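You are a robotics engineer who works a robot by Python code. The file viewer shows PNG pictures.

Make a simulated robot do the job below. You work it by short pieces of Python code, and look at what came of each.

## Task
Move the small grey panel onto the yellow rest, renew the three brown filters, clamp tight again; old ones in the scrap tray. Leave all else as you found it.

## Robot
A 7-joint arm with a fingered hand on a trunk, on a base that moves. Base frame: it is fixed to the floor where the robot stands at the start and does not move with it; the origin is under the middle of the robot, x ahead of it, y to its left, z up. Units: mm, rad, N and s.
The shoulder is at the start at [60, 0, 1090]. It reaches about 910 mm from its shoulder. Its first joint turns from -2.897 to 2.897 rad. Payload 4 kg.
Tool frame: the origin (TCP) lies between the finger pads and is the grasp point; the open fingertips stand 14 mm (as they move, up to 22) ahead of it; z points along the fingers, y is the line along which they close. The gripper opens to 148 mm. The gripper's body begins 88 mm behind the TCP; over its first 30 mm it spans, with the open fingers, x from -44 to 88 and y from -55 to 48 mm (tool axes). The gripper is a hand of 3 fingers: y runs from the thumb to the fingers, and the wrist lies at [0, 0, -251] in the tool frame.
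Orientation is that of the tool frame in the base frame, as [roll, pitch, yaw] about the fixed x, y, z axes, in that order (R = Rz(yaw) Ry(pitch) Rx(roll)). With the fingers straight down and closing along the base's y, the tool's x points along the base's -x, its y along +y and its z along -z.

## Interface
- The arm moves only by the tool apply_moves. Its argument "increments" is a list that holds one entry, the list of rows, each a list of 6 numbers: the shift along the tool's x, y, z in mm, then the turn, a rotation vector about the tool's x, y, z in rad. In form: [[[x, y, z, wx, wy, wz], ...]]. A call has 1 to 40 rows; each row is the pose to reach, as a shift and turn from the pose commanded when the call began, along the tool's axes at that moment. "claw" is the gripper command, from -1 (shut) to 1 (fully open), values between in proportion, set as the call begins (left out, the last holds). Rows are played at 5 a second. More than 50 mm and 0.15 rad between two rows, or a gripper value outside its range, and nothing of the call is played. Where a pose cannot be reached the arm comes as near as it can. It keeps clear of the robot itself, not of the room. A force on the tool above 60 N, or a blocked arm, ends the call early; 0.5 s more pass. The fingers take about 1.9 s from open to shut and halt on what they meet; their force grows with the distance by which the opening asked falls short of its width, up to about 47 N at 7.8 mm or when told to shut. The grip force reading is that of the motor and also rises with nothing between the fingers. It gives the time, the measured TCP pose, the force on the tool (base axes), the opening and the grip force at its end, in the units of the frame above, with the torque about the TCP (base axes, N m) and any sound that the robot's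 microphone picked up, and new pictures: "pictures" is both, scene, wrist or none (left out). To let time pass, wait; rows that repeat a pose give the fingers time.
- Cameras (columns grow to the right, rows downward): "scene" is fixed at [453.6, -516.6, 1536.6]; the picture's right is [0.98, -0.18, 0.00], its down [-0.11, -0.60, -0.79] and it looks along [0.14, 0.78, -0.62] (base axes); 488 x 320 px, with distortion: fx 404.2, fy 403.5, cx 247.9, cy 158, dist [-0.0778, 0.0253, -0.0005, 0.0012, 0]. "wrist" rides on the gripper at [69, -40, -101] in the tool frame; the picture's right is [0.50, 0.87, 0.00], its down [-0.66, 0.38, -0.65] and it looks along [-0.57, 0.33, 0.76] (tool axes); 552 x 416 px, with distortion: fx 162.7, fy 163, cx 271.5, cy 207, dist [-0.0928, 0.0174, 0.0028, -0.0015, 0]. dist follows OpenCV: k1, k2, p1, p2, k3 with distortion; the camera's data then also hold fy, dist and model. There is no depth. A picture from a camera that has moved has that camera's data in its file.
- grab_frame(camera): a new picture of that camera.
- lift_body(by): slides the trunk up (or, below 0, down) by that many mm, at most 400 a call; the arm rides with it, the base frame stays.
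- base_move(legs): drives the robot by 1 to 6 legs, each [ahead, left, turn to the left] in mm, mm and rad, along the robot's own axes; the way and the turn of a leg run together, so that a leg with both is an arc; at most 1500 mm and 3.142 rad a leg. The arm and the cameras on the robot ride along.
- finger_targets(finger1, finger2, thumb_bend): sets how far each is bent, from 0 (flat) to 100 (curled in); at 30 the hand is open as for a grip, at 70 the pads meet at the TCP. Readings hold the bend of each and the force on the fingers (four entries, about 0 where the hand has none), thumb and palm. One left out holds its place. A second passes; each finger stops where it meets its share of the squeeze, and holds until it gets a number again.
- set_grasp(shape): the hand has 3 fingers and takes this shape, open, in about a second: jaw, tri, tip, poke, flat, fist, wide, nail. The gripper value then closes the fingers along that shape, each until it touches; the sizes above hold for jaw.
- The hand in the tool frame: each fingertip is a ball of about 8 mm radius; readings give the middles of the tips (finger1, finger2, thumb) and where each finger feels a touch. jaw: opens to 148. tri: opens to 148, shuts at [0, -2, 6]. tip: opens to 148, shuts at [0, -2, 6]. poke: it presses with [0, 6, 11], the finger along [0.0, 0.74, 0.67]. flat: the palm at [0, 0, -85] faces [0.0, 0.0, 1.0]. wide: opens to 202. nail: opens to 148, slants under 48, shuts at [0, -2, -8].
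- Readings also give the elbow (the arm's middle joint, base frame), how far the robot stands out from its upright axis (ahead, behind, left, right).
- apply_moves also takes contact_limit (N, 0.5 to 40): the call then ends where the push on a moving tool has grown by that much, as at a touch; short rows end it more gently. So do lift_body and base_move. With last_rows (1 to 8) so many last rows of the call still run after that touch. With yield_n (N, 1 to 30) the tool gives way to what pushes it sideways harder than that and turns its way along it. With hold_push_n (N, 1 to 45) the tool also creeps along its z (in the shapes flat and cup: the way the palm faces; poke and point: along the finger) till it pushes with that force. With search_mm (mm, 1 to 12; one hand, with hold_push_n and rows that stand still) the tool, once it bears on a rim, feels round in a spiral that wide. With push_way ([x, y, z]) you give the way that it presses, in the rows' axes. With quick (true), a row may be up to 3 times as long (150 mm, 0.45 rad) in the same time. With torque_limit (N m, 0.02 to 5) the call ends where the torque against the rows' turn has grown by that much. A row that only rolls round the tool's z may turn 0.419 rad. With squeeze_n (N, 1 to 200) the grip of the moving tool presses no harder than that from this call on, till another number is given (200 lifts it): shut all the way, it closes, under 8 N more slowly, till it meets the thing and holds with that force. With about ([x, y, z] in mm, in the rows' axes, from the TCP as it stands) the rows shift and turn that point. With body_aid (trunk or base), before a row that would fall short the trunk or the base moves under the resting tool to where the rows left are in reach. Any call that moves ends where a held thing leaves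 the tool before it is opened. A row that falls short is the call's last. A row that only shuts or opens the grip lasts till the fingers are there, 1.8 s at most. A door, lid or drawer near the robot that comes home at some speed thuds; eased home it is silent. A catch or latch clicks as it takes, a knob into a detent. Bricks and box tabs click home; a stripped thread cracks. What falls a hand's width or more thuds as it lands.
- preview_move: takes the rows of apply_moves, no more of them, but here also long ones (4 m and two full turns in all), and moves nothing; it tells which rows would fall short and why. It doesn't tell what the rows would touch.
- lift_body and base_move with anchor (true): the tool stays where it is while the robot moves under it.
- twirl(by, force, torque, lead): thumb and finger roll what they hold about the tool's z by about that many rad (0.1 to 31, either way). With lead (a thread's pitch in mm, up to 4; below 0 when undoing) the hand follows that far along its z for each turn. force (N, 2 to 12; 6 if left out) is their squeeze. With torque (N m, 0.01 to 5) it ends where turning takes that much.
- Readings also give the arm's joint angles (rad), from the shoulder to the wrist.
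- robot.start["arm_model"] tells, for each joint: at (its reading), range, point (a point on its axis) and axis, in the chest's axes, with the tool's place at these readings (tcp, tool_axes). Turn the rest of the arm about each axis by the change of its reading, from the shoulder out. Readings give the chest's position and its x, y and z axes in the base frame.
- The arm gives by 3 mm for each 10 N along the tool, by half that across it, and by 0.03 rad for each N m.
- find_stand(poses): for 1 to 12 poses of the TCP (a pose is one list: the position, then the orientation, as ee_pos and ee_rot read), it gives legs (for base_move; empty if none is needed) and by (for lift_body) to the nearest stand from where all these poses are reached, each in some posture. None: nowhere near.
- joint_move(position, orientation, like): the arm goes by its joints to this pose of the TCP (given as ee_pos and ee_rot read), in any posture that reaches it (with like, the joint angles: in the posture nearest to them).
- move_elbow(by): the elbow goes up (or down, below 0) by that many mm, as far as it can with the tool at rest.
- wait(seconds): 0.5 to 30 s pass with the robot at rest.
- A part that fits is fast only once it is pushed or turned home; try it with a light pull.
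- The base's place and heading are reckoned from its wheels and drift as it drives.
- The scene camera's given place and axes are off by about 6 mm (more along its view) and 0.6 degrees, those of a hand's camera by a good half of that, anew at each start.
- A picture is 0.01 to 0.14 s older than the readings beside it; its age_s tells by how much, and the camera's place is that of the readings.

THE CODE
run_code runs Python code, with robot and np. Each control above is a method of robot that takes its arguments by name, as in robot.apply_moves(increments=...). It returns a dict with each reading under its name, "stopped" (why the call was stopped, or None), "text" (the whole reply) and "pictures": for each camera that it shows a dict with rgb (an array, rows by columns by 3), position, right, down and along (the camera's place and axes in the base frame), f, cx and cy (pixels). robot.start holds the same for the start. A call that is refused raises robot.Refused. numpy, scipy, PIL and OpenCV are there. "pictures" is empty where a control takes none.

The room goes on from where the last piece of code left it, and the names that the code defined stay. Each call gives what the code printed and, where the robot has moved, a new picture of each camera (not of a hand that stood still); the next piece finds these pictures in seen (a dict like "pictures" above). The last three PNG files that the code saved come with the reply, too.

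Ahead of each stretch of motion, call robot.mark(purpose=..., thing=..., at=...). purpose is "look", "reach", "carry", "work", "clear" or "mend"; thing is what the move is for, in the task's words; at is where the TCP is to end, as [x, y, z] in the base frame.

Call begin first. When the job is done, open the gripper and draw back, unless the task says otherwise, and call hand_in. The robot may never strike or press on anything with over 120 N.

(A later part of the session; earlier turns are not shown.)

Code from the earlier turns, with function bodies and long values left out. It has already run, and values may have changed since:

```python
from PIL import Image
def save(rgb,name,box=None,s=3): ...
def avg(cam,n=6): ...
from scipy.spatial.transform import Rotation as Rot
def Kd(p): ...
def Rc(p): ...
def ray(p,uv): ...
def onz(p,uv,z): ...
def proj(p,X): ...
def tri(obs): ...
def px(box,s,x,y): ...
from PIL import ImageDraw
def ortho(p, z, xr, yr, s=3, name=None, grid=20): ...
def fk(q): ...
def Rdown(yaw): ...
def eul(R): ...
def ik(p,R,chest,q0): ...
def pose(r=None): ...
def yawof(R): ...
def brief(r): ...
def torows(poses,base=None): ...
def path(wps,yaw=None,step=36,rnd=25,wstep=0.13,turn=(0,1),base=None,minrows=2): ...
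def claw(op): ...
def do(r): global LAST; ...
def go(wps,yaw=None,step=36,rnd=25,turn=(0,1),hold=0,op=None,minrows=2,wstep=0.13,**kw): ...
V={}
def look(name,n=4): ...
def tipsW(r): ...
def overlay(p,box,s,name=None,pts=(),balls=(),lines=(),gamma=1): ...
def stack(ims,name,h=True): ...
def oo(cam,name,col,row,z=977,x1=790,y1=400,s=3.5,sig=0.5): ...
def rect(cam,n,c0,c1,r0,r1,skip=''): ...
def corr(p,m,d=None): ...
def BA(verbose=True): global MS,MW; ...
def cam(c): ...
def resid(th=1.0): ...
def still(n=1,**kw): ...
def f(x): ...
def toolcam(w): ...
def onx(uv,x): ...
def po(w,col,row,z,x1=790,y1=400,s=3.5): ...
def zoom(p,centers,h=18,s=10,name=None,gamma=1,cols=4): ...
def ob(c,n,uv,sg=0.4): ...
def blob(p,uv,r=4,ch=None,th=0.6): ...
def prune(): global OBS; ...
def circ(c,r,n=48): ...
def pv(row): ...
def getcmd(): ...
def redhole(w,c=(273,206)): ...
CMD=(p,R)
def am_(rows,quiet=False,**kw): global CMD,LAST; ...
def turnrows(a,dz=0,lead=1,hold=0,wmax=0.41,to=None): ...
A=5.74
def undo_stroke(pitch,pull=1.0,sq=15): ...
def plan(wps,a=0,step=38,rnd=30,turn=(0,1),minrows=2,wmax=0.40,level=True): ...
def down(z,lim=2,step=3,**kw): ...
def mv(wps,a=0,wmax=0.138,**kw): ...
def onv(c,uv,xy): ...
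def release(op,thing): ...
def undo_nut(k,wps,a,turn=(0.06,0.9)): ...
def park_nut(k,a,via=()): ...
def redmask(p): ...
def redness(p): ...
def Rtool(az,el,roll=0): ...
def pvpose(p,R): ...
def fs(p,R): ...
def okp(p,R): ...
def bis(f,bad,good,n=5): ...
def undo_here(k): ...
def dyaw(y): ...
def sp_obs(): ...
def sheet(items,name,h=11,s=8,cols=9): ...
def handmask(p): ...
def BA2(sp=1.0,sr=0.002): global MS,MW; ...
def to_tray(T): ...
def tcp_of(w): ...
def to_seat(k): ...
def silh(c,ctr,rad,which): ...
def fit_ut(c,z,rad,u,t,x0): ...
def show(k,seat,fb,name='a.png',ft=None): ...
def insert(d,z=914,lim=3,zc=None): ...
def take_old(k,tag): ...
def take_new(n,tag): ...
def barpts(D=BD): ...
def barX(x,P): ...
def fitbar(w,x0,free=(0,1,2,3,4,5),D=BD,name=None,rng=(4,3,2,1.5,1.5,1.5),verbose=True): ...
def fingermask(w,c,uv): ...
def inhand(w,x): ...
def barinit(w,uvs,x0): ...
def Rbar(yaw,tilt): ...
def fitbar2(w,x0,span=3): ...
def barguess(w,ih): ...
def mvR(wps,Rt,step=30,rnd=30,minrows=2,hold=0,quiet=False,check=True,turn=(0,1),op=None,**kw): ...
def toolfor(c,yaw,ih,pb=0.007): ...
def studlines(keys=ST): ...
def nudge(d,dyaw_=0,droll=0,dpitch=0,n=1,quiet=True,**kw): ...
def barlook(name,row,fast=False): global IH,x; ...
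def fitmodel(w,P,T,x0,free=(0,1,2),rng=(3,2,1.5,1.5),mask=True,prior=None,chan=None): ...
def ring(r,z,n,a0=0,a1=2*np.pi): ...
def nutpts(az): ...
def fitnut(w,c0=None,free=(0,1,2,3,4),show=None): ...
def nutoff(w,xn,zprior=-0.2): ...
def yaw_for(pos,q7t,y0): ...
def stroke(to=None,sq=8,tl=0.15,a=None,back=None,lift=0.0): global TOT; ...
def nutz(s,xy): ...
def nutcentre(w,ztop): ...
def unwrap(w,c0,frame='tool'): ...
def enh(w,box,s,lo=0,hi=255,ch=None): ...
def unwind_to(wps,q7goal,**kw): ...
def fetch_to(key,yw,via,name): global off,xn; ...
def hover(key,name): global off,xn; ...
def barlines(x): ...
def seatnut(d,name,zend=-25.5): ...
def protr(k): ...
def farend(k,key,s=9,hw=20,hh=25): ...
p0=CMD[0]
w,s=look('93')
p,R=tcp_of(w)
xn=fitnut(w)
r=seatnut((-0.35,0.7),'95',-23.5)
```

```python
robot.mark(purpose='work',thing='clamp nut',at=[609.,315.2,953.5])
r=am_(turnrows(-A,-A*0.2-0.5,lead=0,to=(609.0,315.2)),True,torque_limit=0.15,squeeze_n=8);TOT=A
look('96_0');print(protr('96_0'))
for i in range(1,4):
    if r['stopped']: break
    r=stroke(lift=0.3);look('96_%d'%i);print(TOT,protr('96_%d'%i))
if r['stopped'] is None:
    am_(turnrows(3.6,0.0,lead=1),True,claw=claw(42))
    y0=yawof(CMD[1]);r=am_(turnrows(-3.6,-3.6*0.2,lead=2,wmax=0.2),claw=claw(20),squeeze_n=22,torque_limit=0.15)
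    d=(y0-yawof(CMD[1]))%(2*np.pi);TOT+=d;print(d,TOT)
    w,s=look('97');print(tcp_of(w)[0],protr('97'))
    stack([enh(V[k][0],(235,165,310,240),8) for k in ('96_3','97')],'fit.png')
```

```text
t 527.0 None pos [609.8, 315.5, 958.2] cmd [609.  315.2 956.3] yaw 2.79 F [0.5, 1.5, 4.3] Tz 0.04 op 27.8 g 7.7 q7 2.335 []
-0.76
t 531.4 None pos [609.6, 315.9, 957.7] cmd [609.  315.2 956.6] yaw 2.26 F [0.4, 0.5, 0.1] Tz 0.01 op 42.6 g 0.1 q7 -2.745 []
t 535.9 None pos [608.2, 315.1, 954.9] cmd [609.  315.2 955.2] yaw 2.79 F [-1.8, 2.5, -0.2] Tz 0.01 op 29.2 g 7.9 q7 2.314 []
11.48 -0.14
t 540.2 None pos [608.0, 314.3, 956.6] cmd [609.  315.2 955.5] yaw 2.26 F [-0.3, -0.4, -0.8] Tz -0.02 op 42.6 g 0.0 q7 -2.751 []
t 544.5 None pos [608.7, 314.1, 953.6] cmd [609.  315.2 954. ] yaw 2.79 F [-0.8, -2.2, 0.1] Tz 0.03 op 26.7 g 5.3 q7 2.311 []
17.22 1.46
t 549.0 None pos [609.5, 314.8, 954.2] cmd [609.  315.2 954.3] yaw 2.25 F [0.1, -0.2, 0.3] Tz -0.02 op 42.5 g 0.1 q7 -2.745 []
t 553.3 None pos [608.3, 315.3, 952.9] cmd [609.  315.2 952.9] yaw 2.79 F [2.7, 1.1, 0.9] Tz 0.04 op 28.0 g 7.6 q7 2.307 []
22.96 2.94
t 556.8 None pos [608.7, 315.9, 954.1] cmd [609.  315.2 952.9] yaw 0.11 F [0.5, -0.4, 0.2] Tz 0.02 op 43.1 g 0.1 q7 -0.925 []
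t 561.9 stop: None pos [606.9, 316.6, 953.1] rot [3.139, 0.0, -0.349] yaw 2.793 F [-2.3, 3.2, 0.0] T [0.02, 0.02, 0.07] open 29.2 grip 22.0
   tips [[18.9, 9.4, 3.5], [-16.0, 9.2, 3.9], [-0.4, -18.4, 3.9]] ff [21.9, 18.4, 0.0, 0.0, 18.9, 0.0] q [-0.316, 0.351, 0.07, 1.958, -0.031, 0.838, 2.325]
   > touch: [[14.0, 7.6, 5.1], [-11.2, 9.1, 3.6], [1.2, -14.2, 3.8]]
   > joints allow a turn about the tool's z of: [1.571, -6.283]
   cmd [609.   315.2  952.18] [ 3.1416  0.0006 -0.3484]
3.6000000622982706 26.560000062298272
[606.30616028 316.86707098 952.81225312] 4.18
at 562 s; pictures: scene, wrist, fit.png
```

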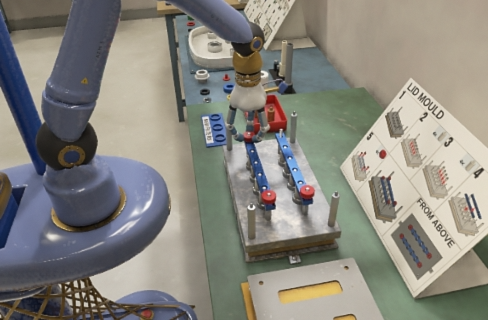

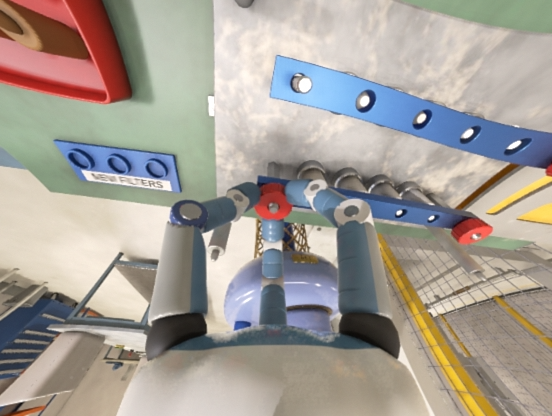

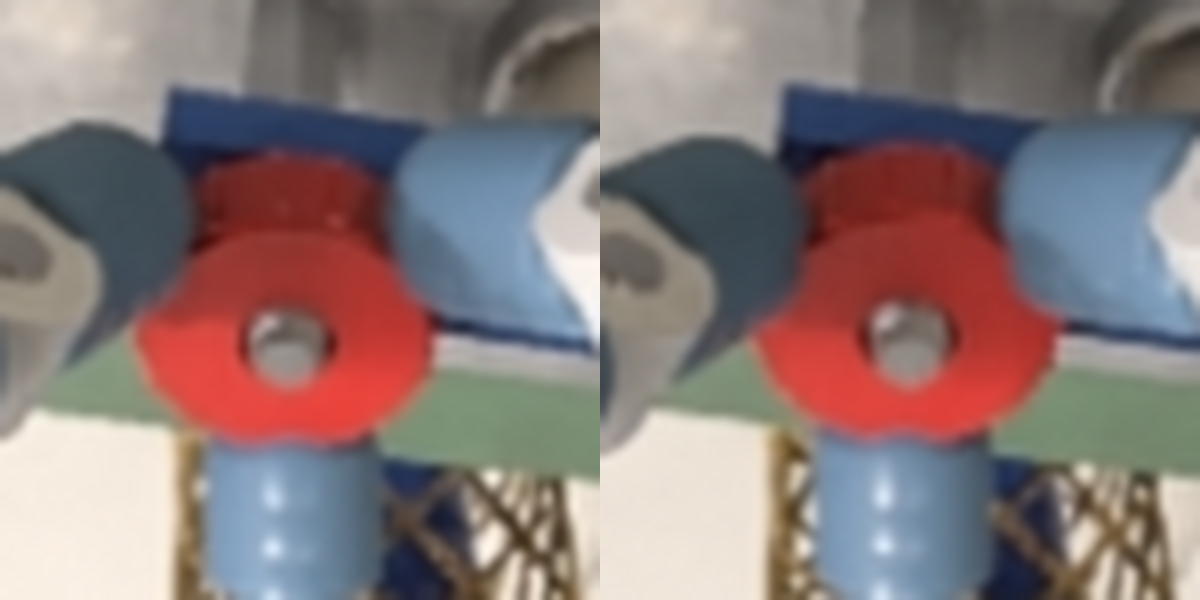

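```python
y0=yawof(CMD[1]);r=am_(turnrows(-1.3,-0.26,lead=0,wmax=0.17),torque_limit=0.15)
d=(y0-yawof(CMD[1]))%(2*np.pi);TOT+=d;print(d,TOT)
w,s=look('98');print(tcp_of(w)[0],protr('98'))
stack([enh(V[k][0],(420,195,510,260),6) for k in ('96_3','97','98')],'fit.png')
stack([enh(V[k][1],(250,180,285,220),12) for k in ('9','96_3','97','98')],'s.png')
```

```text
t 563.8 stop: stopped in row 7: the torque grew by the amount asked; the commanded pose is now the measured one pos [608.9, 317.8, 952.2] rot [3.139, 0.002, -1.326] yaw 1.816 F [0.0, 2.5, 0.5] T [-0.05, -0.02, 0.21] open 29.2 grip 21.6
   tips [[19.1, 9.2, 4.8], [-14.9, 11.8, 3.9], [0.2, -18.3, 3.7]] ff [22.5, 17.3, 0.0, 0.0, 19.0, 0.0] q [-0.866, 0.41, -0.588, 1.953, 0.298, 0.866, 3.016]
   > touch: [[15.4, 7.0, 5.9], [-9.5, 10.1, 3.5], [2.6, -13.6, 4.7]]
   > joints allow a turn about the tool's z of: [0.698, -6.283]
   > stopped in row 7: the torque grew by the amount asked; the commanded pose is now the measured one
   cmd [609.08 317.8  952.05] [ 3.1402  0.0037 -1.3305]
0.9820746890011578 27.54207475129943
[608.39503656 318.55528112 951.85537278] 3.81
at 564 s; pictures: scene, wrist, fit.png, s.png
```

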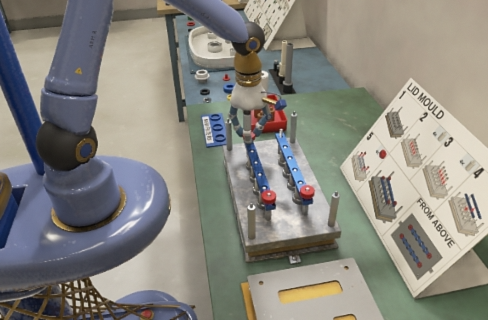

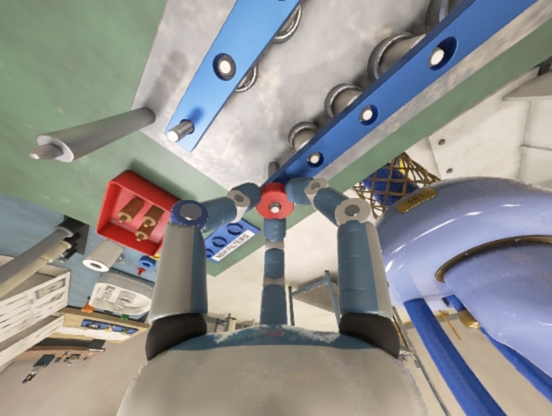

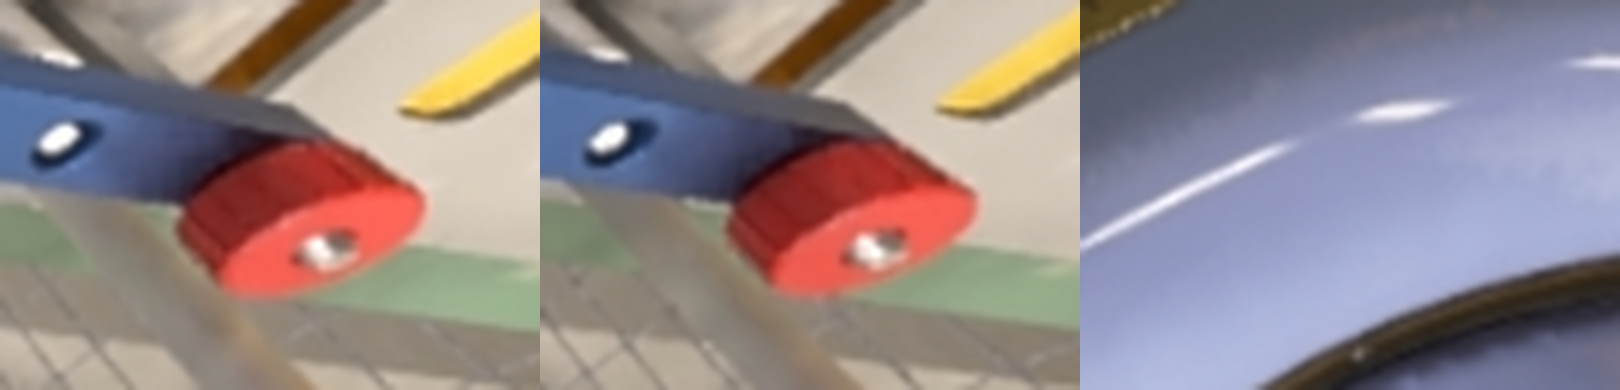

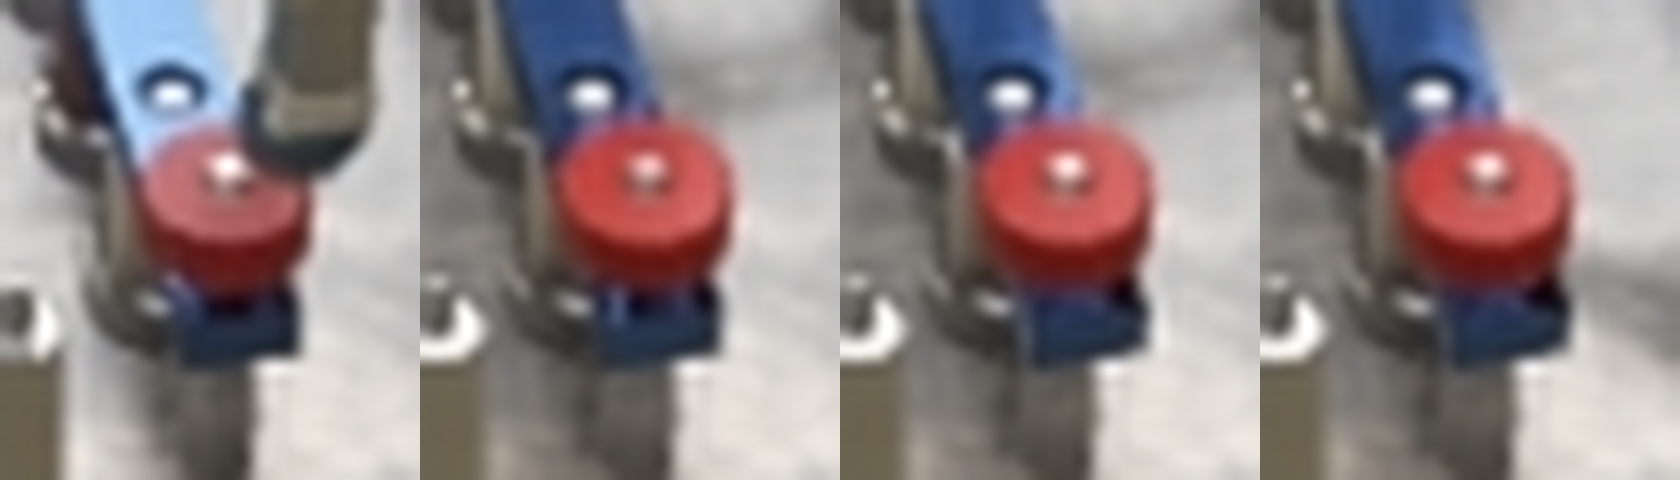

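```python
r=am_([[0,0,0.05*k,0,0,0.12*k] for k in (1,2,3,4)]+[[0,0,0.2,0,0,0.48]],torque_limit=0.2,squeeze_n=24)
w,s=look('99');print(tcp_of(w)[0],protr('99'))
```

```text
t 566.0 stop: stopped in row 5: the torque grew by the amount asked; the commanded pose is now the measured one pos [609.7, 313.1, 951.9] rot [3.14, 0.004, -1.79] yaw 1.352 F [0.0, -3.4, 0.4] T [0.05, 0.02, 0.41] open 28.8 grip 23.7
   tips [[16.9, 5.6, 4.0], [-15.1, 14.1, 5.1], [0.2, -18.3, 3.7]] ff [23.9, 26.6, 0.0, 0.0, 17.5, 0.0] q [-1.333, 0.808, -1.339, 1.958, 0.888, 1.145, 2.983]
   > touch: [[13.2, 5.6, 3.8], [-10.7, 10.6, 4.8], [0.5, -13.2, 4.1]]
   > joints allow a turn about the tool's z of: [0.175, -6.283]
   > stopped in row 5: the torque grew by the amount asked; the commanded pose is now the measured one
   cmd [609.33 315.66 952.13] [-3.1413  0.0033 -1.7991]
[607.9164045  314.4773684  952.58850015] 3.68
at 566 s; pictures: scene, wrist
```

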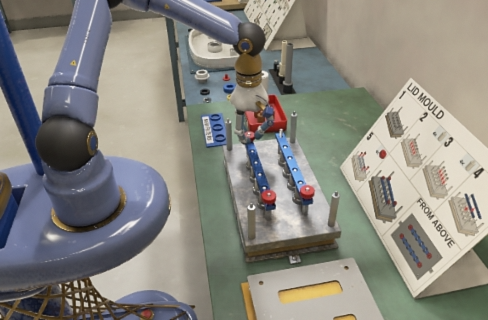

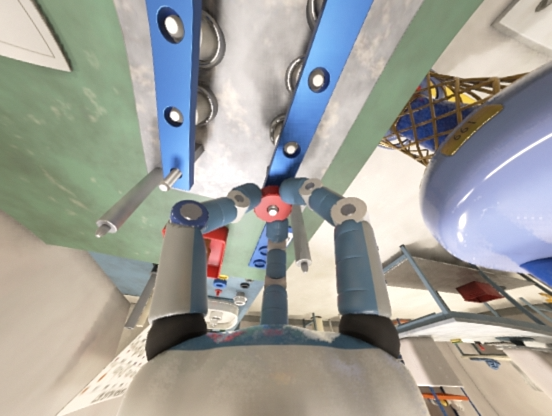

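```python
robot.mark(purpose='clear',thing='clamp nut',at=[609.,315.,985.])
r=am_(turnrows(3.25,0.0,lead=1,to=(609,315.2)),True,claw=claw(43))
robot.mark(purpose='reach',thing='clamp nut',at=[608.,88.,953.5])
r=mvR([(609,315.2,990),(608,88.1,990),(608,88.1,953.4)],Rdown(-0.2),step=40,rnd=20,quiet=True)
w,s=look('100');print(tcp_of(w)[0],nutcentre(w,953.8)-tcp_of(w)[0])
if r['stopped'] is None:
    robot.mark(purpose='work',thing='clamp nut',at=[608.,88.,953.])
    y0=yawof(CMD[1]);r=am_(turnrows(-4.0,-0.7,lead=3,wmax=0.17),claw=claw(20),squeeze_n=24,torque_limit=0.3)
    d=(y0-yawof(CMD[1]))%(2*np.pi);print(d)
    w,s=look('101');print(tcp_of(w)[0],protr('101'))
```

```text
t 569.1 None pos [609.4, 314.1, 953.2] cmd [609.  315.2 952.1] yaw -1.69 F [0.1, 0.0, 0.3] Tz 0.01 op 42.6 g 0.0 q7 0.215 []
t 572.1 None pos [607.9, 87.8, 951.2] cmd [608.   88.1 953.4] yaw -0.20 F [-0.3, -0.3, 0.4] Tz 0.03 op 42.6 g 0.1 q7 -1.777 []
[607.68061588  88.91093036 952.61371184] [0.10912837 0.92581503 1.18628816]
t 578.5 stop: stopped in row 18: the torque grew by the amount asked; the commanded pose is now the measured one pos [607.4, 88.9, 950.0] rot [3.137, -0.005, 0.578] yaw -2.564 F [-1.5, -0.5, -0.8] T [0.02, -0.09, 0.23] open 30.0 grip 23.8
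   tips [[18.2, 9.2, 5.4], [-16.9, 10.0, 3.8], [-0.6, -19.9, 3.9]] ff [19.0, 23.3, 0.0, 0.1, 18.1, 0.0] q [-0.663, 0.499, -1.049, 2.046, 0.559, 0.904, 0.298]
   > touch: [[13.3, 8.1, 5.6], [-13.2, 6.9, 4.2], [0.0, -14.9, 4.1]]
   > joints allow a turn about the tool's z of: [3.142, -3.84]
   > stopped in row 18: the torque grew by the amount asked; the commanded pose is now the measured one
   cmd [608.03  88.67 951.35] [ 3.1391 -0.0023  0.5734]
2.368216141047979
[608.00205057  88.96399641 951.20064952] 4.8
at 578 s; pictures: scene, wrist
```

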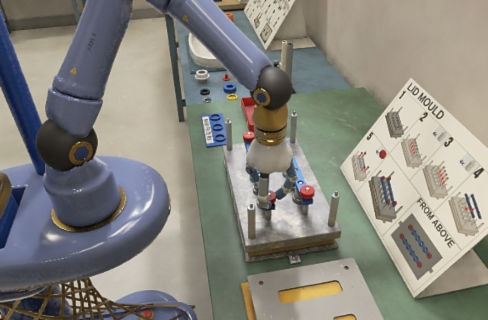

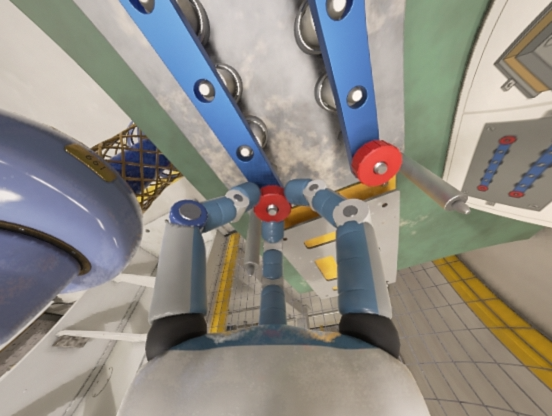

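```python
y0=yawof(CMD[1]);r=am_([[0,0,0.02*k,0,0,0.12*k] for k in range(1,7)],torque_limit=0.19)
print((y0-yawof(CMD[1]))%(2*np.pi))
w,s=look('102');print(tcp_of(w)[0],protr('102'))
```

```text
t 580.4 stop: stopped in row 6: the torque grew by the amount asked; the commanded pose is now the measured one pos [605.3, 85.9, 951.8] rot [-3.141, -0.008, -0.072] yaw 3.070 F [-1.9, -1.7, 0.4] T [0.02, -0.12, 0.32] open 30.4 grip 24.2
   tips [[18.2, 11.0, 5.4], [-12.2, 12.6, 2.4], [0.0, -19.6, 3.5]] ff [17.4, 21.7, 0.1, 0.0, 25.0, 0.0] q [-0.752, 0.593, -1.199, 2.056, 0.691, 0.962, 0.833]
   > touch: [[12.8, 8.8, 4.8], [-9.7, 10.0, 3.0], [1.2, -15.1, 3.4]]
   > joints allow a turn about the tool's z of: [2.618, -4.363]
   > stopped in row 6: the torque grew by the amount asked; the commanded pose is now the measured one
   cmd [606.61  87.76 950.74] [ 3.1395 -0.0057 -0.0808]
0.6541639922151585
[604.49994797  86.7855015  950.27039581] 5.41
at 580 s; pictures: scene, wrist
```

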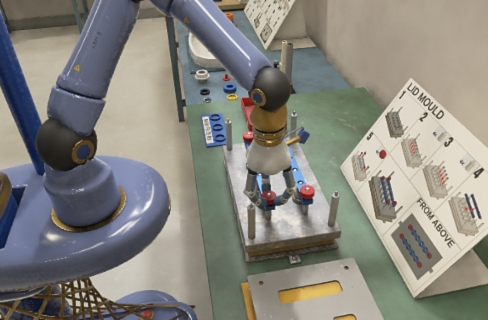

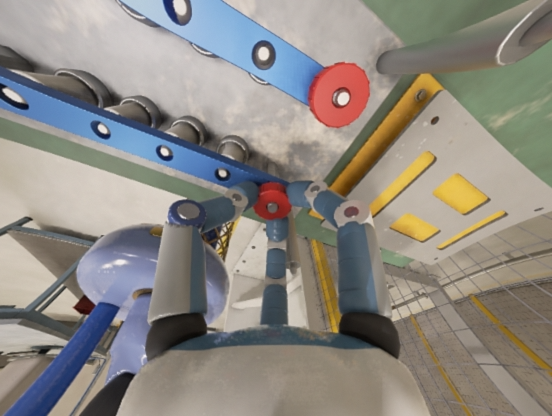

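```python
NP=np.array([54,65.7,277.])
L=[]
for k,(w,s) in V.items():
    if w['r']['t']<182: continue
    c=cam(w);d=NP-np.array(c['position']);C=d@Rc(c)
    if C[2]<=0: continue
    u=proj(c,NP)[0]
    if 5<u[0]<547 and 5<u[1]<411:
        a=w['rgb'][int(u[1])-4:int(u[1])+5,int(u[0])-4:int(u[0])+5].astype(float);red=((a[...,0]>1.8*a[...,1])&(a[...,0]>1.6*a[...,2])&(a[...,0]>70)).sum()
        if red>3: L.append(k);print(k,u.round(1),np.array(c['position']).round(0),round(np.linalg.norm(d)),red)
o=Image.new('RGB',(1800,1200))
for i,k in enumerate(L[::max(1,len(L)//6)][:6]):
    c=cam(V[k][0]);u=proj(c,NP)[0].round().astype(int);im=overlay(c,(u[0]-30,u[1]-30,u[0]+30,u[1]+30),10,gamma=0.7);ImageDraw.Draw(im).text((3,3),k,fill=(0,255,0));o.paste(im,((i%3)*600,(i//3)*600))
o.save('fit.png')
print(robot.start['text'][:3000])
```

```text
18 [157.6 124. ] [ 588.  397. 1159.] 1083 20
24 [102.6  44.6] [ 656.  277. 1079.] 1025 9
27 [128.9  60. ] [ 572.  278. 1082.] 980 14
28 [138.4  78.2] [452. 280. 939.] 802 48
29 [119.1  52.4] [ 565.  254. 1020.] 921 11
30 [118.9  52.3] [ 565.  254. 1020.] 921 12
31 [122.9  52.5] [ 565.  253. 1040.] 938 8
33 [134.6 157.4] [ 490.  658. 1001.] 1032 15
34 [129.2 161. ] [489. 657. 962.] 1004 12
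35 [123.3  52.2] [ 565.  251. 1041.] 937 8
36 [118.1  51.4] [ 564.  253. 1017.] 918 13
37 [118.1  51.5] [ 564.  254. 1016.] 918 12
38 [119.7  79.5] [ 565.  344. 1019.] 943 39
40o [125.1 142.1] [507. 566. 963.] 962 17
40 [125.  142.1] [507. 566. 963.] 962 14
41 [123.7  79.7] [ 564.  343. 1040.] 958 32
42 [119.4  79.9] [ 565.  345. 1018.] 943 38
44o [131.5 152. ] [482. 605. 963.] 972 10
44 [131.3 152.1] [482. 605. 963.] 972 9
49 [138.8  83.3] [454. 282. 938.] 802 48
50 [137.7  83.9] [453. 282. 939.] 802 49
51 [141.5  83.5] [453. 282. 951.] 813 49
52 [139.2  88.5] [457. 283. 937.] 803 41
53 [139.4  88.4] [457. 283. 937.] 803 45
54 [143.8  88. ] [456. 283. 963.] 824 40
55 [140.1  87.9] [458. 282. 942.] 808 48
56 [131.3  85.5] [454. 285. 936.] 802 48
57 [131.3  85.4] [454. 285. 936.] 802 47
58 [130.6  84.3] [454. 283. 936.] 801 47
59 [130.5  85.5] [452. 283. 938.] 802 49
60 [130.3  85.5] [452. 283. 939.] 802 50
61 [135.9  85.8] [452. 285. 966.] 826 21
62 [98.4 48. ] [ 558.  276. 1074.] 966 26
63 [92.3 45.3] [ 556.  276. 1072.] 964 32
64 [90.9 44.7] [ 557.  276. 1067.] 960 32
65 [81.6 42.4] [ 557.  276. 1035.] 934 34
72 [23.4 20.9] [ 636.  277. 1070.] 1006 7
73 [21.4 19.7] [ 637.  276. 1069.] 1005 14
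74 [18.7 19.7] [ 636.  278. 1061.] 999 32
87 [364.8 154.7] [ 649.   14. 1082.] 1002 8
97 [295.6 206.9] [ 691.  332. 1052.] 1038 6
99 [417.3  86.3] [ 634.  232. 1052.] 982 9
t: 0.0
ee_pos: [298.5, -125.9, 1149.1]
ee_rot: [-3.141, 0.0, 3.14]
contact_force: [0.0, 0.1, 0.4]
wrist_torque: [0.0, 0.01, -0.01]
opening: 147.8
grip_force: 0.1
shape: jaw
bend: [30.0, 30.0, 30.0]
finger forces: [0.0, 0.0, 0.0, 0.1, 0.1, 0.0]
fingertips: [[71.4, 40.9, 6.3], [-70.3, 41.7, 5.3], [0.1, -81.8, 5.9]]
joint angles: [0.279, -0.276, -0.164, 2.025, -0.045, 1.389, -2.0]
elbow: [6.9, 9.8, 1423.5]
trunk travel left (down, up): [-525.0, 65.0]
robot x, y, heading: [0.3, -0.9, 0.001]
stands out: [381.0, 285.0, 339.0, 261.0]
chest position: [0.1, -1.9, 1089.3]
chest axes: [[1.0, 0.0, 0.0], [0.0, 1.0, 0.0], [0.0, 0.0, 1.0]]
at 580 s; pictures: fit.png
```

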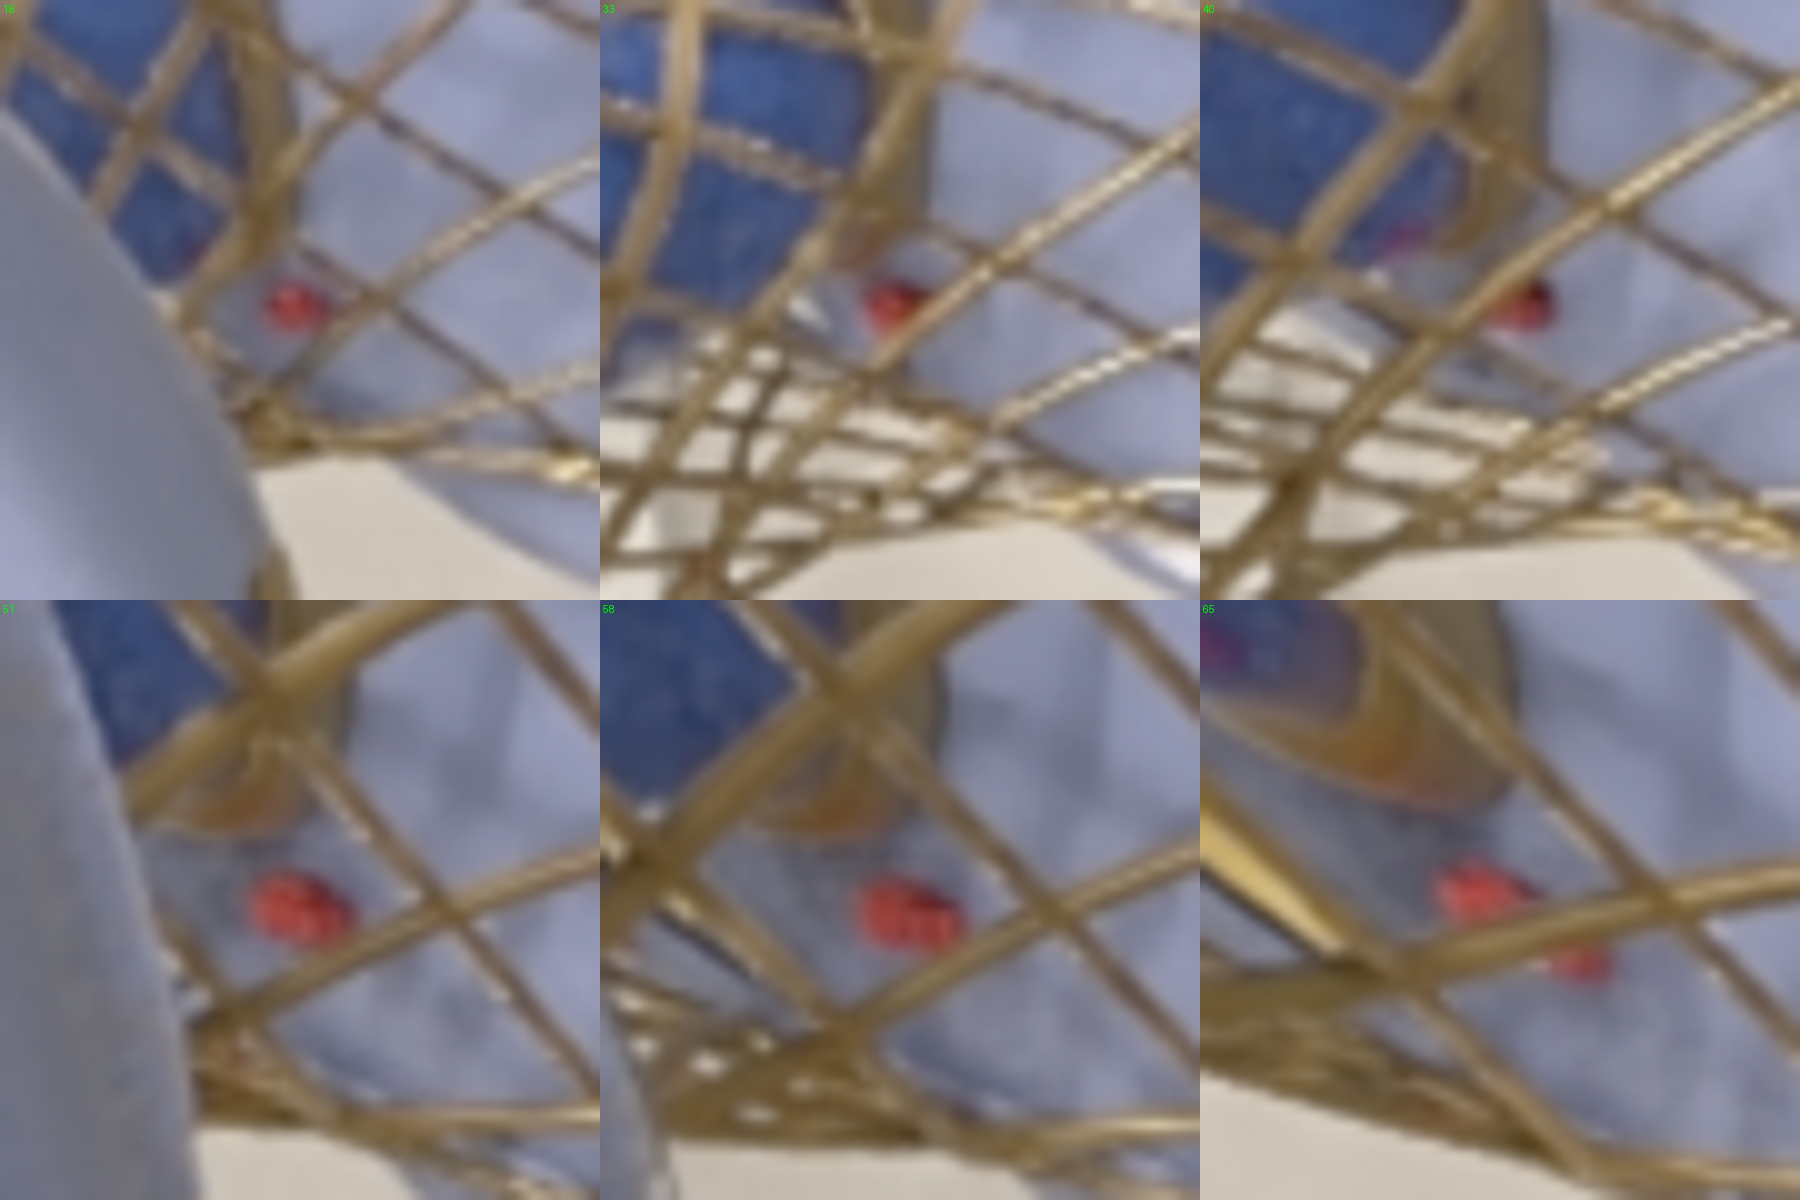

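```python
robot.mark(purpose='clear',thing='clamp nut',at=[607.,88.,1015.])
am_([[0]*6],True,claw=claw(42))
print(yawof(CMD[1]))
r=mvR([(607,87.8,1015)],Rdown(yawof(CMD[1])+0.5),step=25,quiet=True)
w,s=look('103')
import time
t0=time.time()
for az in (-20,-45,-70,-90,-115):
    for el in (15,30,45,60,75):
        res=[]
        for roll in (0,60,120,180,240,300):
            R=Rtool(np.radians(az),np.radians(el),np.radians(roll));p=NP-6*R[:,2]+[0,0,14]
            res.append(okp(p,R))
        print(az,el,[(int(b) if a else None) for a,b in res])
print(time.time()-t0)
```

```text
t 581.9 None pos [606.6, 88.0, 950.6] cmd [606.6  87.8 950.7] yaw 3.06 F [-0.3, 0.3, 0.2] Tz -0.03 op 41.2 g 0.0 q7 0.843 ['mean force: [-0.5, -0.53, 0.27]']
3.0608051739164495
t 583.6 None pos [607.0, 88.3, 1015.0] cmd [ 607.    87.8 1015. ] yaw -2.72 F [0.9, -0.7, 0.6] Tz -0.04 op 41.0 g 0.1 q7 0.541 []
-20 15 [None, None, None, None, None, None]
-20 30 [None, -200, None, -200, None, None]
-20 45 [None, None, None, None, None, None]
-20 60 [None, None, None, None, None, None]
-20 75 [None, None, None, None, None, None]
-45 15 [None, None, None, None, None, None]
-45 30 [None, None, None, None, None, None]
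-45 45 [None, None, None, None, None, None]
-45 60 [None, None, None, None, None, None]
-45 75 [None, None, None, None, None, None]
-70 15 [None, None, None, None, None, None]
-70 30 [None, None, None, None, None, None]
-70 45 [None, None, None, None, None, None]
-70 60 [-200, None, None, None, -200, None]
-70 75 [None, None, None, None, None, None]
-90 15 [None, None, None, None, None, None]
-90 30 [None, None, None, None, None, None]
-90 45 [None, None, None, None, None, None]
-90 60 [None, None, None, None, None, None]
-90 75 [None, None, None, None, None, None]
-115 15 [None, None, None, None, None, None]
-115 30 [None, None, None, None, None, None]
-115 45 [None, None, None, None, None, None]
-115 60 [None, None, None, None, None, None]
-115 75 [None, None, None, None, None, None]
64.59791326522827
at 584 s; pictures: scene, wrist
```

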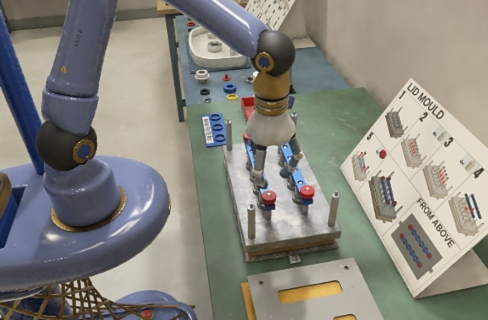

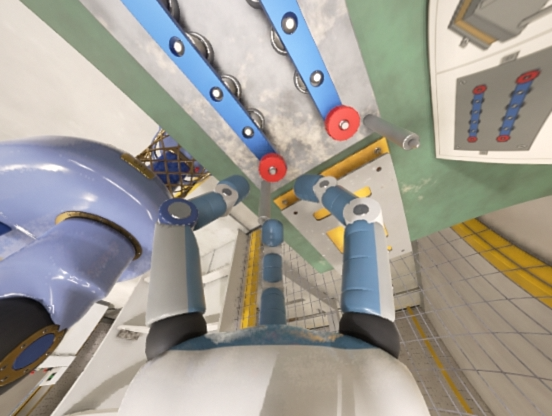

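```python
am=robot.start['arm_model'];print(am)
t0=time.time()
for y in (65,40,15,-10):
    row=[]
    for x_ in (54,80,105,130,160):
        ok=[]
        for roll in (0,60,180,240):
            R=Rtool(np.radians(-60),np.radians(82),np.radians(roll));a,b=okp((x_,y,290),R)
            ok.append(int(b) if a else None)
        row.append(ok)
    print(y,row)
print(time.time()-t0)
```

```text
{'at': [0.27873, -0.27559, -0.16424, 2.02458, -0.0452, 1.38928, -1.99945], 'range': [[-2.86234, 2.86234], [-1.46608, 2.05949], [-2.56563, 2.56563], [0.03491, 2.56563], [-2.86234, 2.86234], [-2.00713, 2.00713], [-3.00197, 3.00197]], 'point': [[60.0, 0.0, -161.7], [60.0, -0.1, 0.2], [33.6, 7.5, 97.4], [3.7, 9.9, 333.9], [101.6, -36.7, 351.1], [298.3, -126.6, 311.4], [298.3, -126.6, 241.4]], 'axis': [[0.0, 0.0, -1.0], [0.2751, 0.9614, 0.0], [-0.2616, 0.0748, 0.9623], [0.4226, 0.9052, 0.0445], [0.8946, -0.4088, -0.1806], [0.4156, 0.9095, 0.0001], [-0.0001, 0.0001, -1.0]], 'slides': [False, False, False, False, False, False, False], 'tcp': [298.3, -126.6, 60.7], 'tool_axes': [[-1.0, -0.0001, 0.0001], [-0.0001, 1.0, 0.0001], [-0.0001, 0.0001, -1.0]]}
65 [[None, None, None, None], [None, None, None, None], [-100, -100, -100, -100], [-100, -100, -100, -100], [-100, -100, -100, -100]]
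40 [[-100, None, None, -100], [-100, None, None, -100], [-100, -100, -100, -100], [-100, -100, -100, -100], [-100, -100, -100, -100]]
15 [[-100, -100, -100, -100], [-100, -100, -100, -100], [-100, -100, -100, -100], [-100, -100, -100, -100], [-100, -100, -100, -100]]
-10 [[-100, -100, -100, -100], [-100, -100, -100, -100], [-100, -100, -100, -100], [-100, -100, -100, -100], [-100, -100, -100, -100]]
30.29596257209778
at 584 s; pictures: scene, wrist
```

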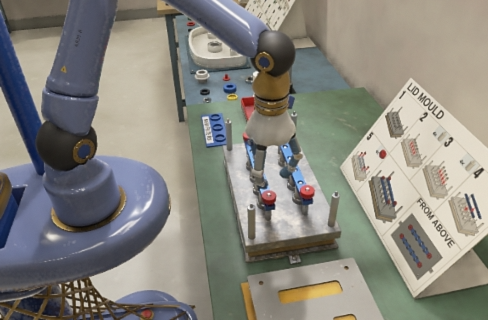

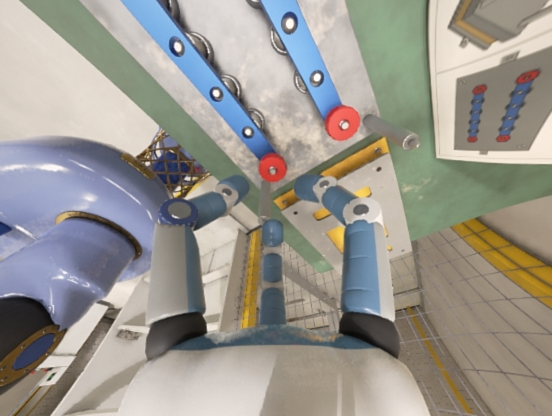

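```python
t0=time.time()
for az in (-40,-60,-80):
    for el in (68,75,82):
        out=[]
        for roll in (0,240):
            R=Rtool(np.radians(az),np.radians(el),np.radians(roll));u=np.array([np.cos(np.radians(az)),np.sin(np.radians(az)),0])
            out.append(bis(lambda d:okp(np.r_[NP[:2],292]+u*d,R)[0],-4.,28.,4))
        print(az,el,out)
print(time.time()-t0)
```

```text
-40 68 [12.0, 10.0]
-40 75 [10.0, 10.0]
-40 82 [22.0, 22.0]
-60 68 [-4.0, -4.0]
-60 75 [8.0, 8.0]
-60 82 [22.0, 22.0]
-80 68 [6.0, 6.0]
-80 75 [8.0, 8.0]
-80 82 [22.0, 22.0]
38.063663721084595
at 584 s; pictures: scene, wrist
```

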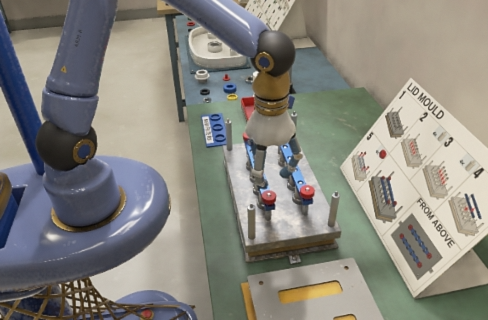

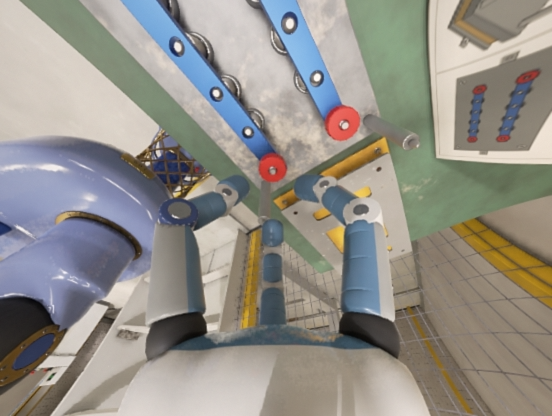

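```python
from scipy.spatial.transform import Slerp
def pathrows(keys,step=45,wmax=0.14,rnd=80,base=None):
    """keys: [(p,R),...] after the commanded pose; rounded corners, eased ends, orientation by arc length"""
    p0,R0=base or CMD;P=[p0]+[np.array(k[0],float) for k in keys];Rs=[R0]+[k[1] for k in keys]
    pts=[P[0]];par=[0.]
    for i in range(1,len(P)-1):
        u,b,c=P[i-1],P[i],P[i+1];la,lc=np.linalg.norm(b-u),np.linalg.norm(c-b)
        d1=min(rnd,la*0.5);d2=min(rnd,lc*0.5);s=b+(u-b)/la*d1;e=b+(c-b)/lc*d2
        for t in np.linspace(0,1,12): pts.append((1-t)**2*s+2*t*(1-t)*b+t*t*e);par.append(i-d1/la+t*(d1/la+d2/lc))
    pts.append(P[-1]);par.append(len(P)-1.);pts=np.array(pts);par=np.array(par)
    L=np.r_[0,np.cumsum(np.linalg.norm(np.diff(pts,axis=0),axis=1))]+np.arange(len(pts))*1e-9
    sl=Slerp(np.arange(len(P)),Rot.from_matrix(np.array(Rs)))
    for n in range(2,41):
        t=np.arange(1,n+1)/n;ra=min(0.5,2.5/n);tt=np.linspace(0,1,401);v=np.minimum(1,np.minimum(tt,1-tt)/ra+0.1);cs=np.r_[0,np.cumsum((v[1:]+v[:-1])/2)];u=np.interp(t,tt,cs/cs[-1])
        X=np.stack([np.interp(u*L[-1],L,pts[:,k]) for k in range(3)],1);Q=sl(np.clip(np.interp(u*L[-1],L,par),0,len(P)-1)).as_matrix()
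        dX=np.linalg.norm(np.diff(np.vstack([p0,X]),axis=0),axis=1).max();QQ=np.r_[[R0],Q]
        dQ=max(Rot.from_matrix(QQ[i].T@QQ[i+1]).magnitude() for i in range(n))
        if dX<=step and dQ<=wmax: break
    return torows(list(zip(X,Q)),(p0,R0))
def pvr(rows): return robot.preview_move(increments=[rows])['text']
rad=np.radians
RG_=Rtool(rad(-60),rad(70),rad(240));PRE=NP-130*RG_[:,2];print(PRE,yawof(RG_))
for dz in (100,150,200,250):
    keys=[((520,-130,1020),Rdown(-2.9)),((300,-280,930),Rdown(-3.3)),((190,-220,680+dz/2),Rtool(rad(-60),rad(75),rad(240))),(PRE+[0,0,dz],RG_),(NP+[0,0,15+dz],RG_)]
    rows=pathrows(keys);print(dz,len(rows),pvr(rows))
```

```text
[ 76.23130932  27.19424275 399.1600407 ] 2.645338020604709
100 29 every row is in reach
fingertips at the last pose, as now bent (base frame): [[67.0, 45.0, 377.0], [24.0, 67.0, 391.0], [68.0, 92.0, 392.0]]
150 28 every row is in reach
fingertips at the last pose, as now bent (base frame): [[67.0, 45.0, 427.0], [24.0, 67.0, 441.0], [68.0, 92.0, 442.0]]
200 28 every row is in reach
fingertips at the last pose, as now bent (base frame): [[67.0, 45.0, 477.0], [24.0, 67.0, 491.0], [68.0, 92.0, 492.0]]
250 27 every row is in reach
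fingertips at the last pose, as now bent (base frame): [[67.0, 45.0, 527.0], [24.0, 67.0, 541.0], [68.0, 92.0, 542.0]]
at 584 s; pictures: scene, wrist
```

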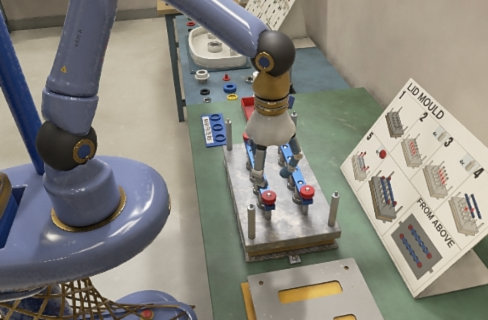

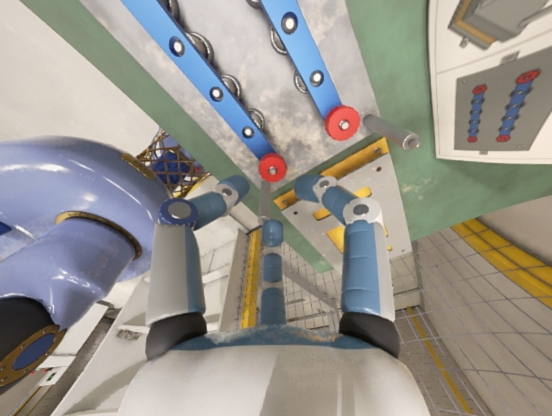

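```python
robot.mark(purpose='mend',thing='dropped clamp nut',at=[54.,66.,285.])
keys=[((520,-130,1022),Rdown(-2.9)),((300,-270,930),Rdown(-3.3)),((150,-130,640),RG_)]
rows=pathrows(keys);t=pvr(rows);print(len(rows),t)
if t.startswith('every row'):
    r=am_(rows)
    if r['stopped'] is None:
        r=do(robot.lift_body(by=-150));p,R,e=getcmd();CMD=(p,R);print(CMD[0],e,r['elbow'],r['chest position'])
        w,s=look('104');c=cam(w);print(proj(c,NP))
        overlay(c,(0,0,552,416),2.5,'w.png',pts=[NP])
```

```text
21 every row is in reach
fingertips at the last pose, as now bent (base frame): [[163.0, -151.0, 625.0], [120.0, -129.0, 639.0], [164.0, -104.0, 639.0]]
t 588.2 stop: None pos [150.9, -129.5, 641.9] rot [-2.956, 0.299, -0.494] yaw 2.648 F [0.3, -1.0, -0.1] T [0.0, -0.02, 0.0] open 40.5 grip 0.0
   tips [[24.9, 14.4, 6.2], [-25.4, 14.9, 6.0], [0.3, -28.1, 5.9]] ff [0.1, 0.1, 0.0, 0.1, 0.1, 0.0] q [1.038, 1.339, -0.661, 1.969, 1.119, 0.616, -0.386]
   > joints allow a turn about the tool's z of: [3.491, -4.538]
   cmd [ 150. -130.  640.] [-2.9616  0.3007 -0.4963]
t 590.5 stop: None pos [151.5, -130.4, 491.5] rot [-2.957, 0.296, -0.494] yaw 2.648 F [-0.5, -0.4, -0.5] T [0.0, 0.0, 0.01] open 40.5 grip 0.0
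   tips [[24.9, 14.4, 6.2], [-25.4, 14.9, 6.0], [0.3, -28.1, 5.9]] ff [0.0, 0.0, 0.0, 0.0, 0.1, 0.0] q [1.033, 1.346, -0.665, 1.967, 1.131, 0.621, -0.393]
[ 150.72510393 -129.45047636  491.33493578] 0.5422971905887835 [376.8, -133.1, 988.6] [163.7, 163.2, 940.0]
[[220.69236524 148.0728871 ]]
at 590 s; pictures: scene, wrist, w.png
```

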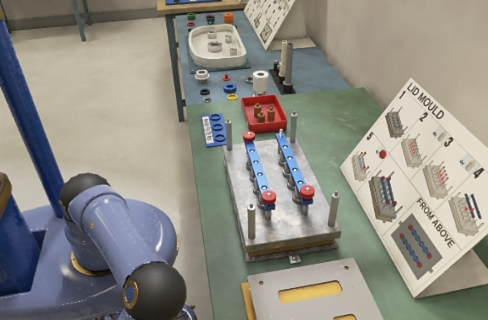

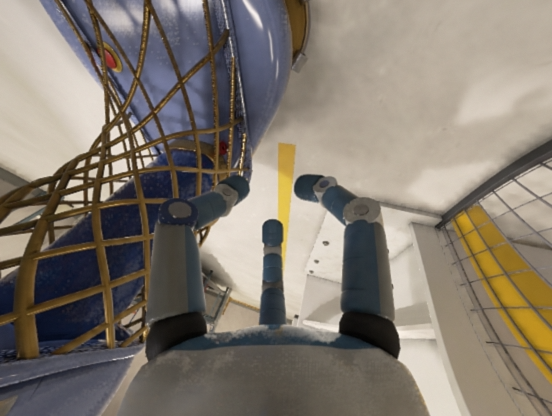

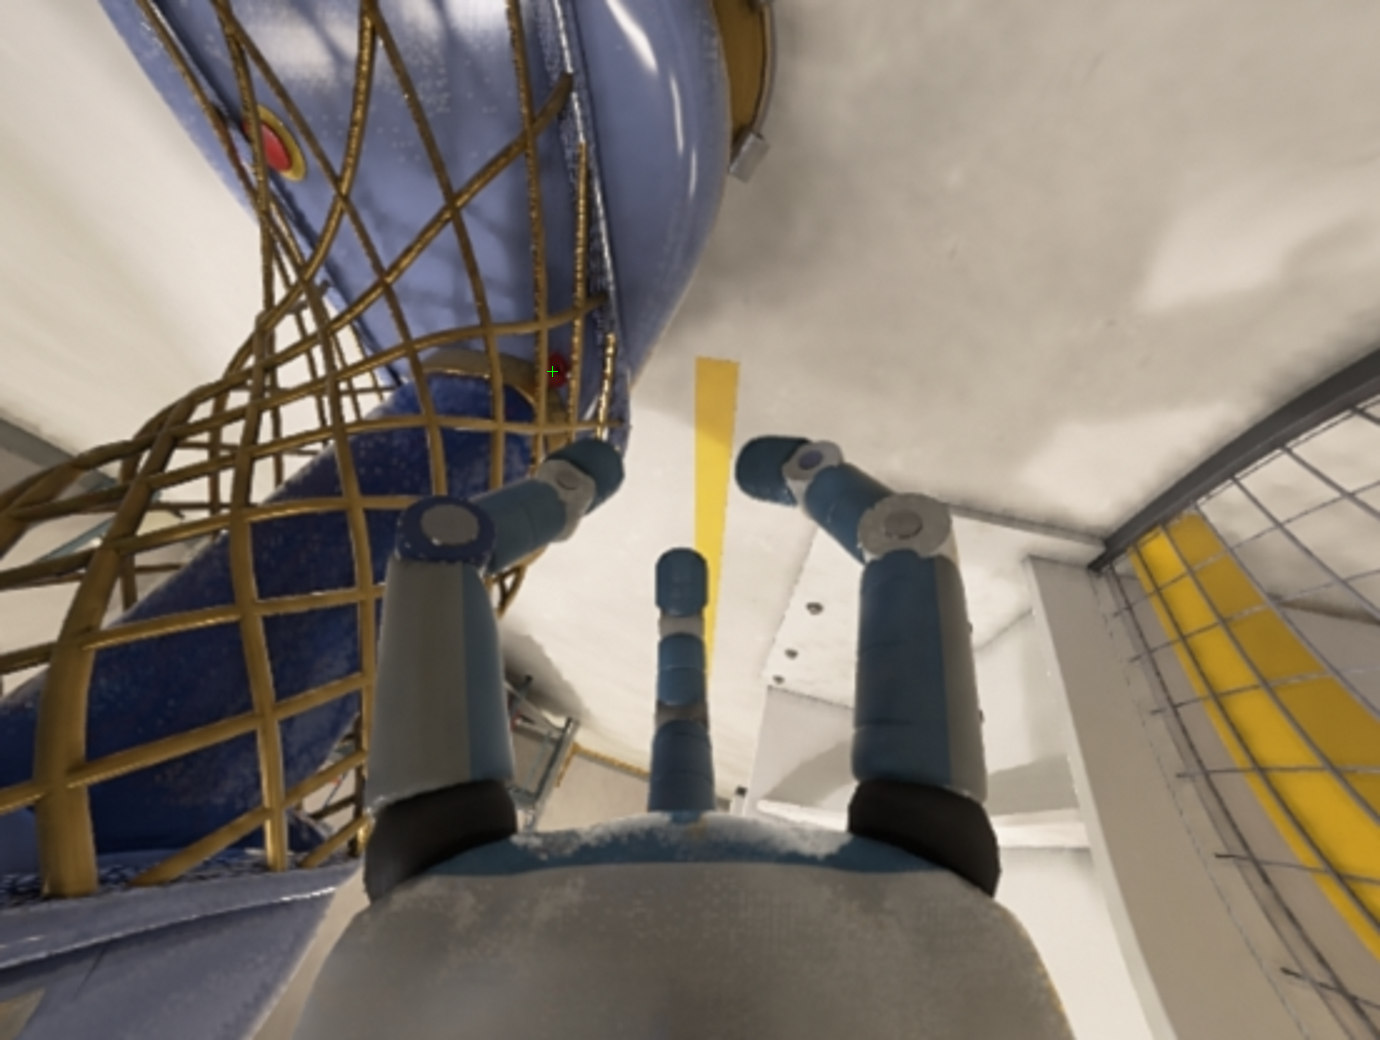

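```python
w=avg('wrist',16);w['r']=V['104'][0]['r'];V['104']=(w,V['104'][1]);c=cam(w)
overlay(c,(200,125,245,170),20,'w.png',gamma=0.6,pts=[NP])
for nm,p_,R_ in [('pre',PRE,RG_)]+[('z%d'%z,np.r_[NP[:2],z],RG_) for z in (310,300,290,280,270)]:
    keys=[(PRE,RG_)]+([(p_,R_)] if nm!='pre' else [])
    print(nm,pvr(pathrows(keys,step=30,rnd=20)))
```

```text
pre every row is in reach
fingertips at the last pose, as now bent (base frame): [[89.0, 6.0, 384.0], [46.0, 28.0, 398.0], [90.0, 53.0, 399.0]]
z310 every row is in reach
fingertips at the last pose, as now bent (base frame): [[67.0, 45.0, 295.0], [24.0, 66.0, 309.0], [68.0, 92.0, 309.0]]
z300 every row is in reach
fingertips at the last pose, as now bent (base frame): [[67.0, 45.0, 285.0], [24.0, 66.0, 299.0], [68.0, 92.0, 299.0]]
z290 every row is in reach
fingertips at the last pose, as now bent (base frame): [[67.0, 45.0, 275.0], [24.0, 66.0, 289.0], [68.0, 92.0, 289.0]]
z280 would fall short: row 13 (row 13: the arm would meet the robot's body; short by 9.0 mm and 0.0 rad; no clear posture reaches the last pose from here; it does with the base 200.0 mm ahead and 0.0 to the left; with body_aid the robot looks for a place from which the rows are in reach)
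fingertips at the last pose, as now bent (base frame): [[67.0, 45.0, 265.0], [24.0, 66.0, 279.0], [68.0, 92.0, 279.0]]
z270 would fall short: row 13, 14 (row 13: the arm would meet the robot's body; short by 11.0 mm and 0.0 rad; no clear posture reaches the last pose from here; it does with the base 200.0 mm ahead and 0.0 to the left; with body_aid the robot looks for a place from which the rows are in reach)
fingertips at the last pose, as now bent (base frame): [[67.0, 45.0, 255.0], [24.0, 66.0, 269.0], [68.0, 92.0, 269.0]]
at 590 s; pictures: scene, wrist, w.png
```

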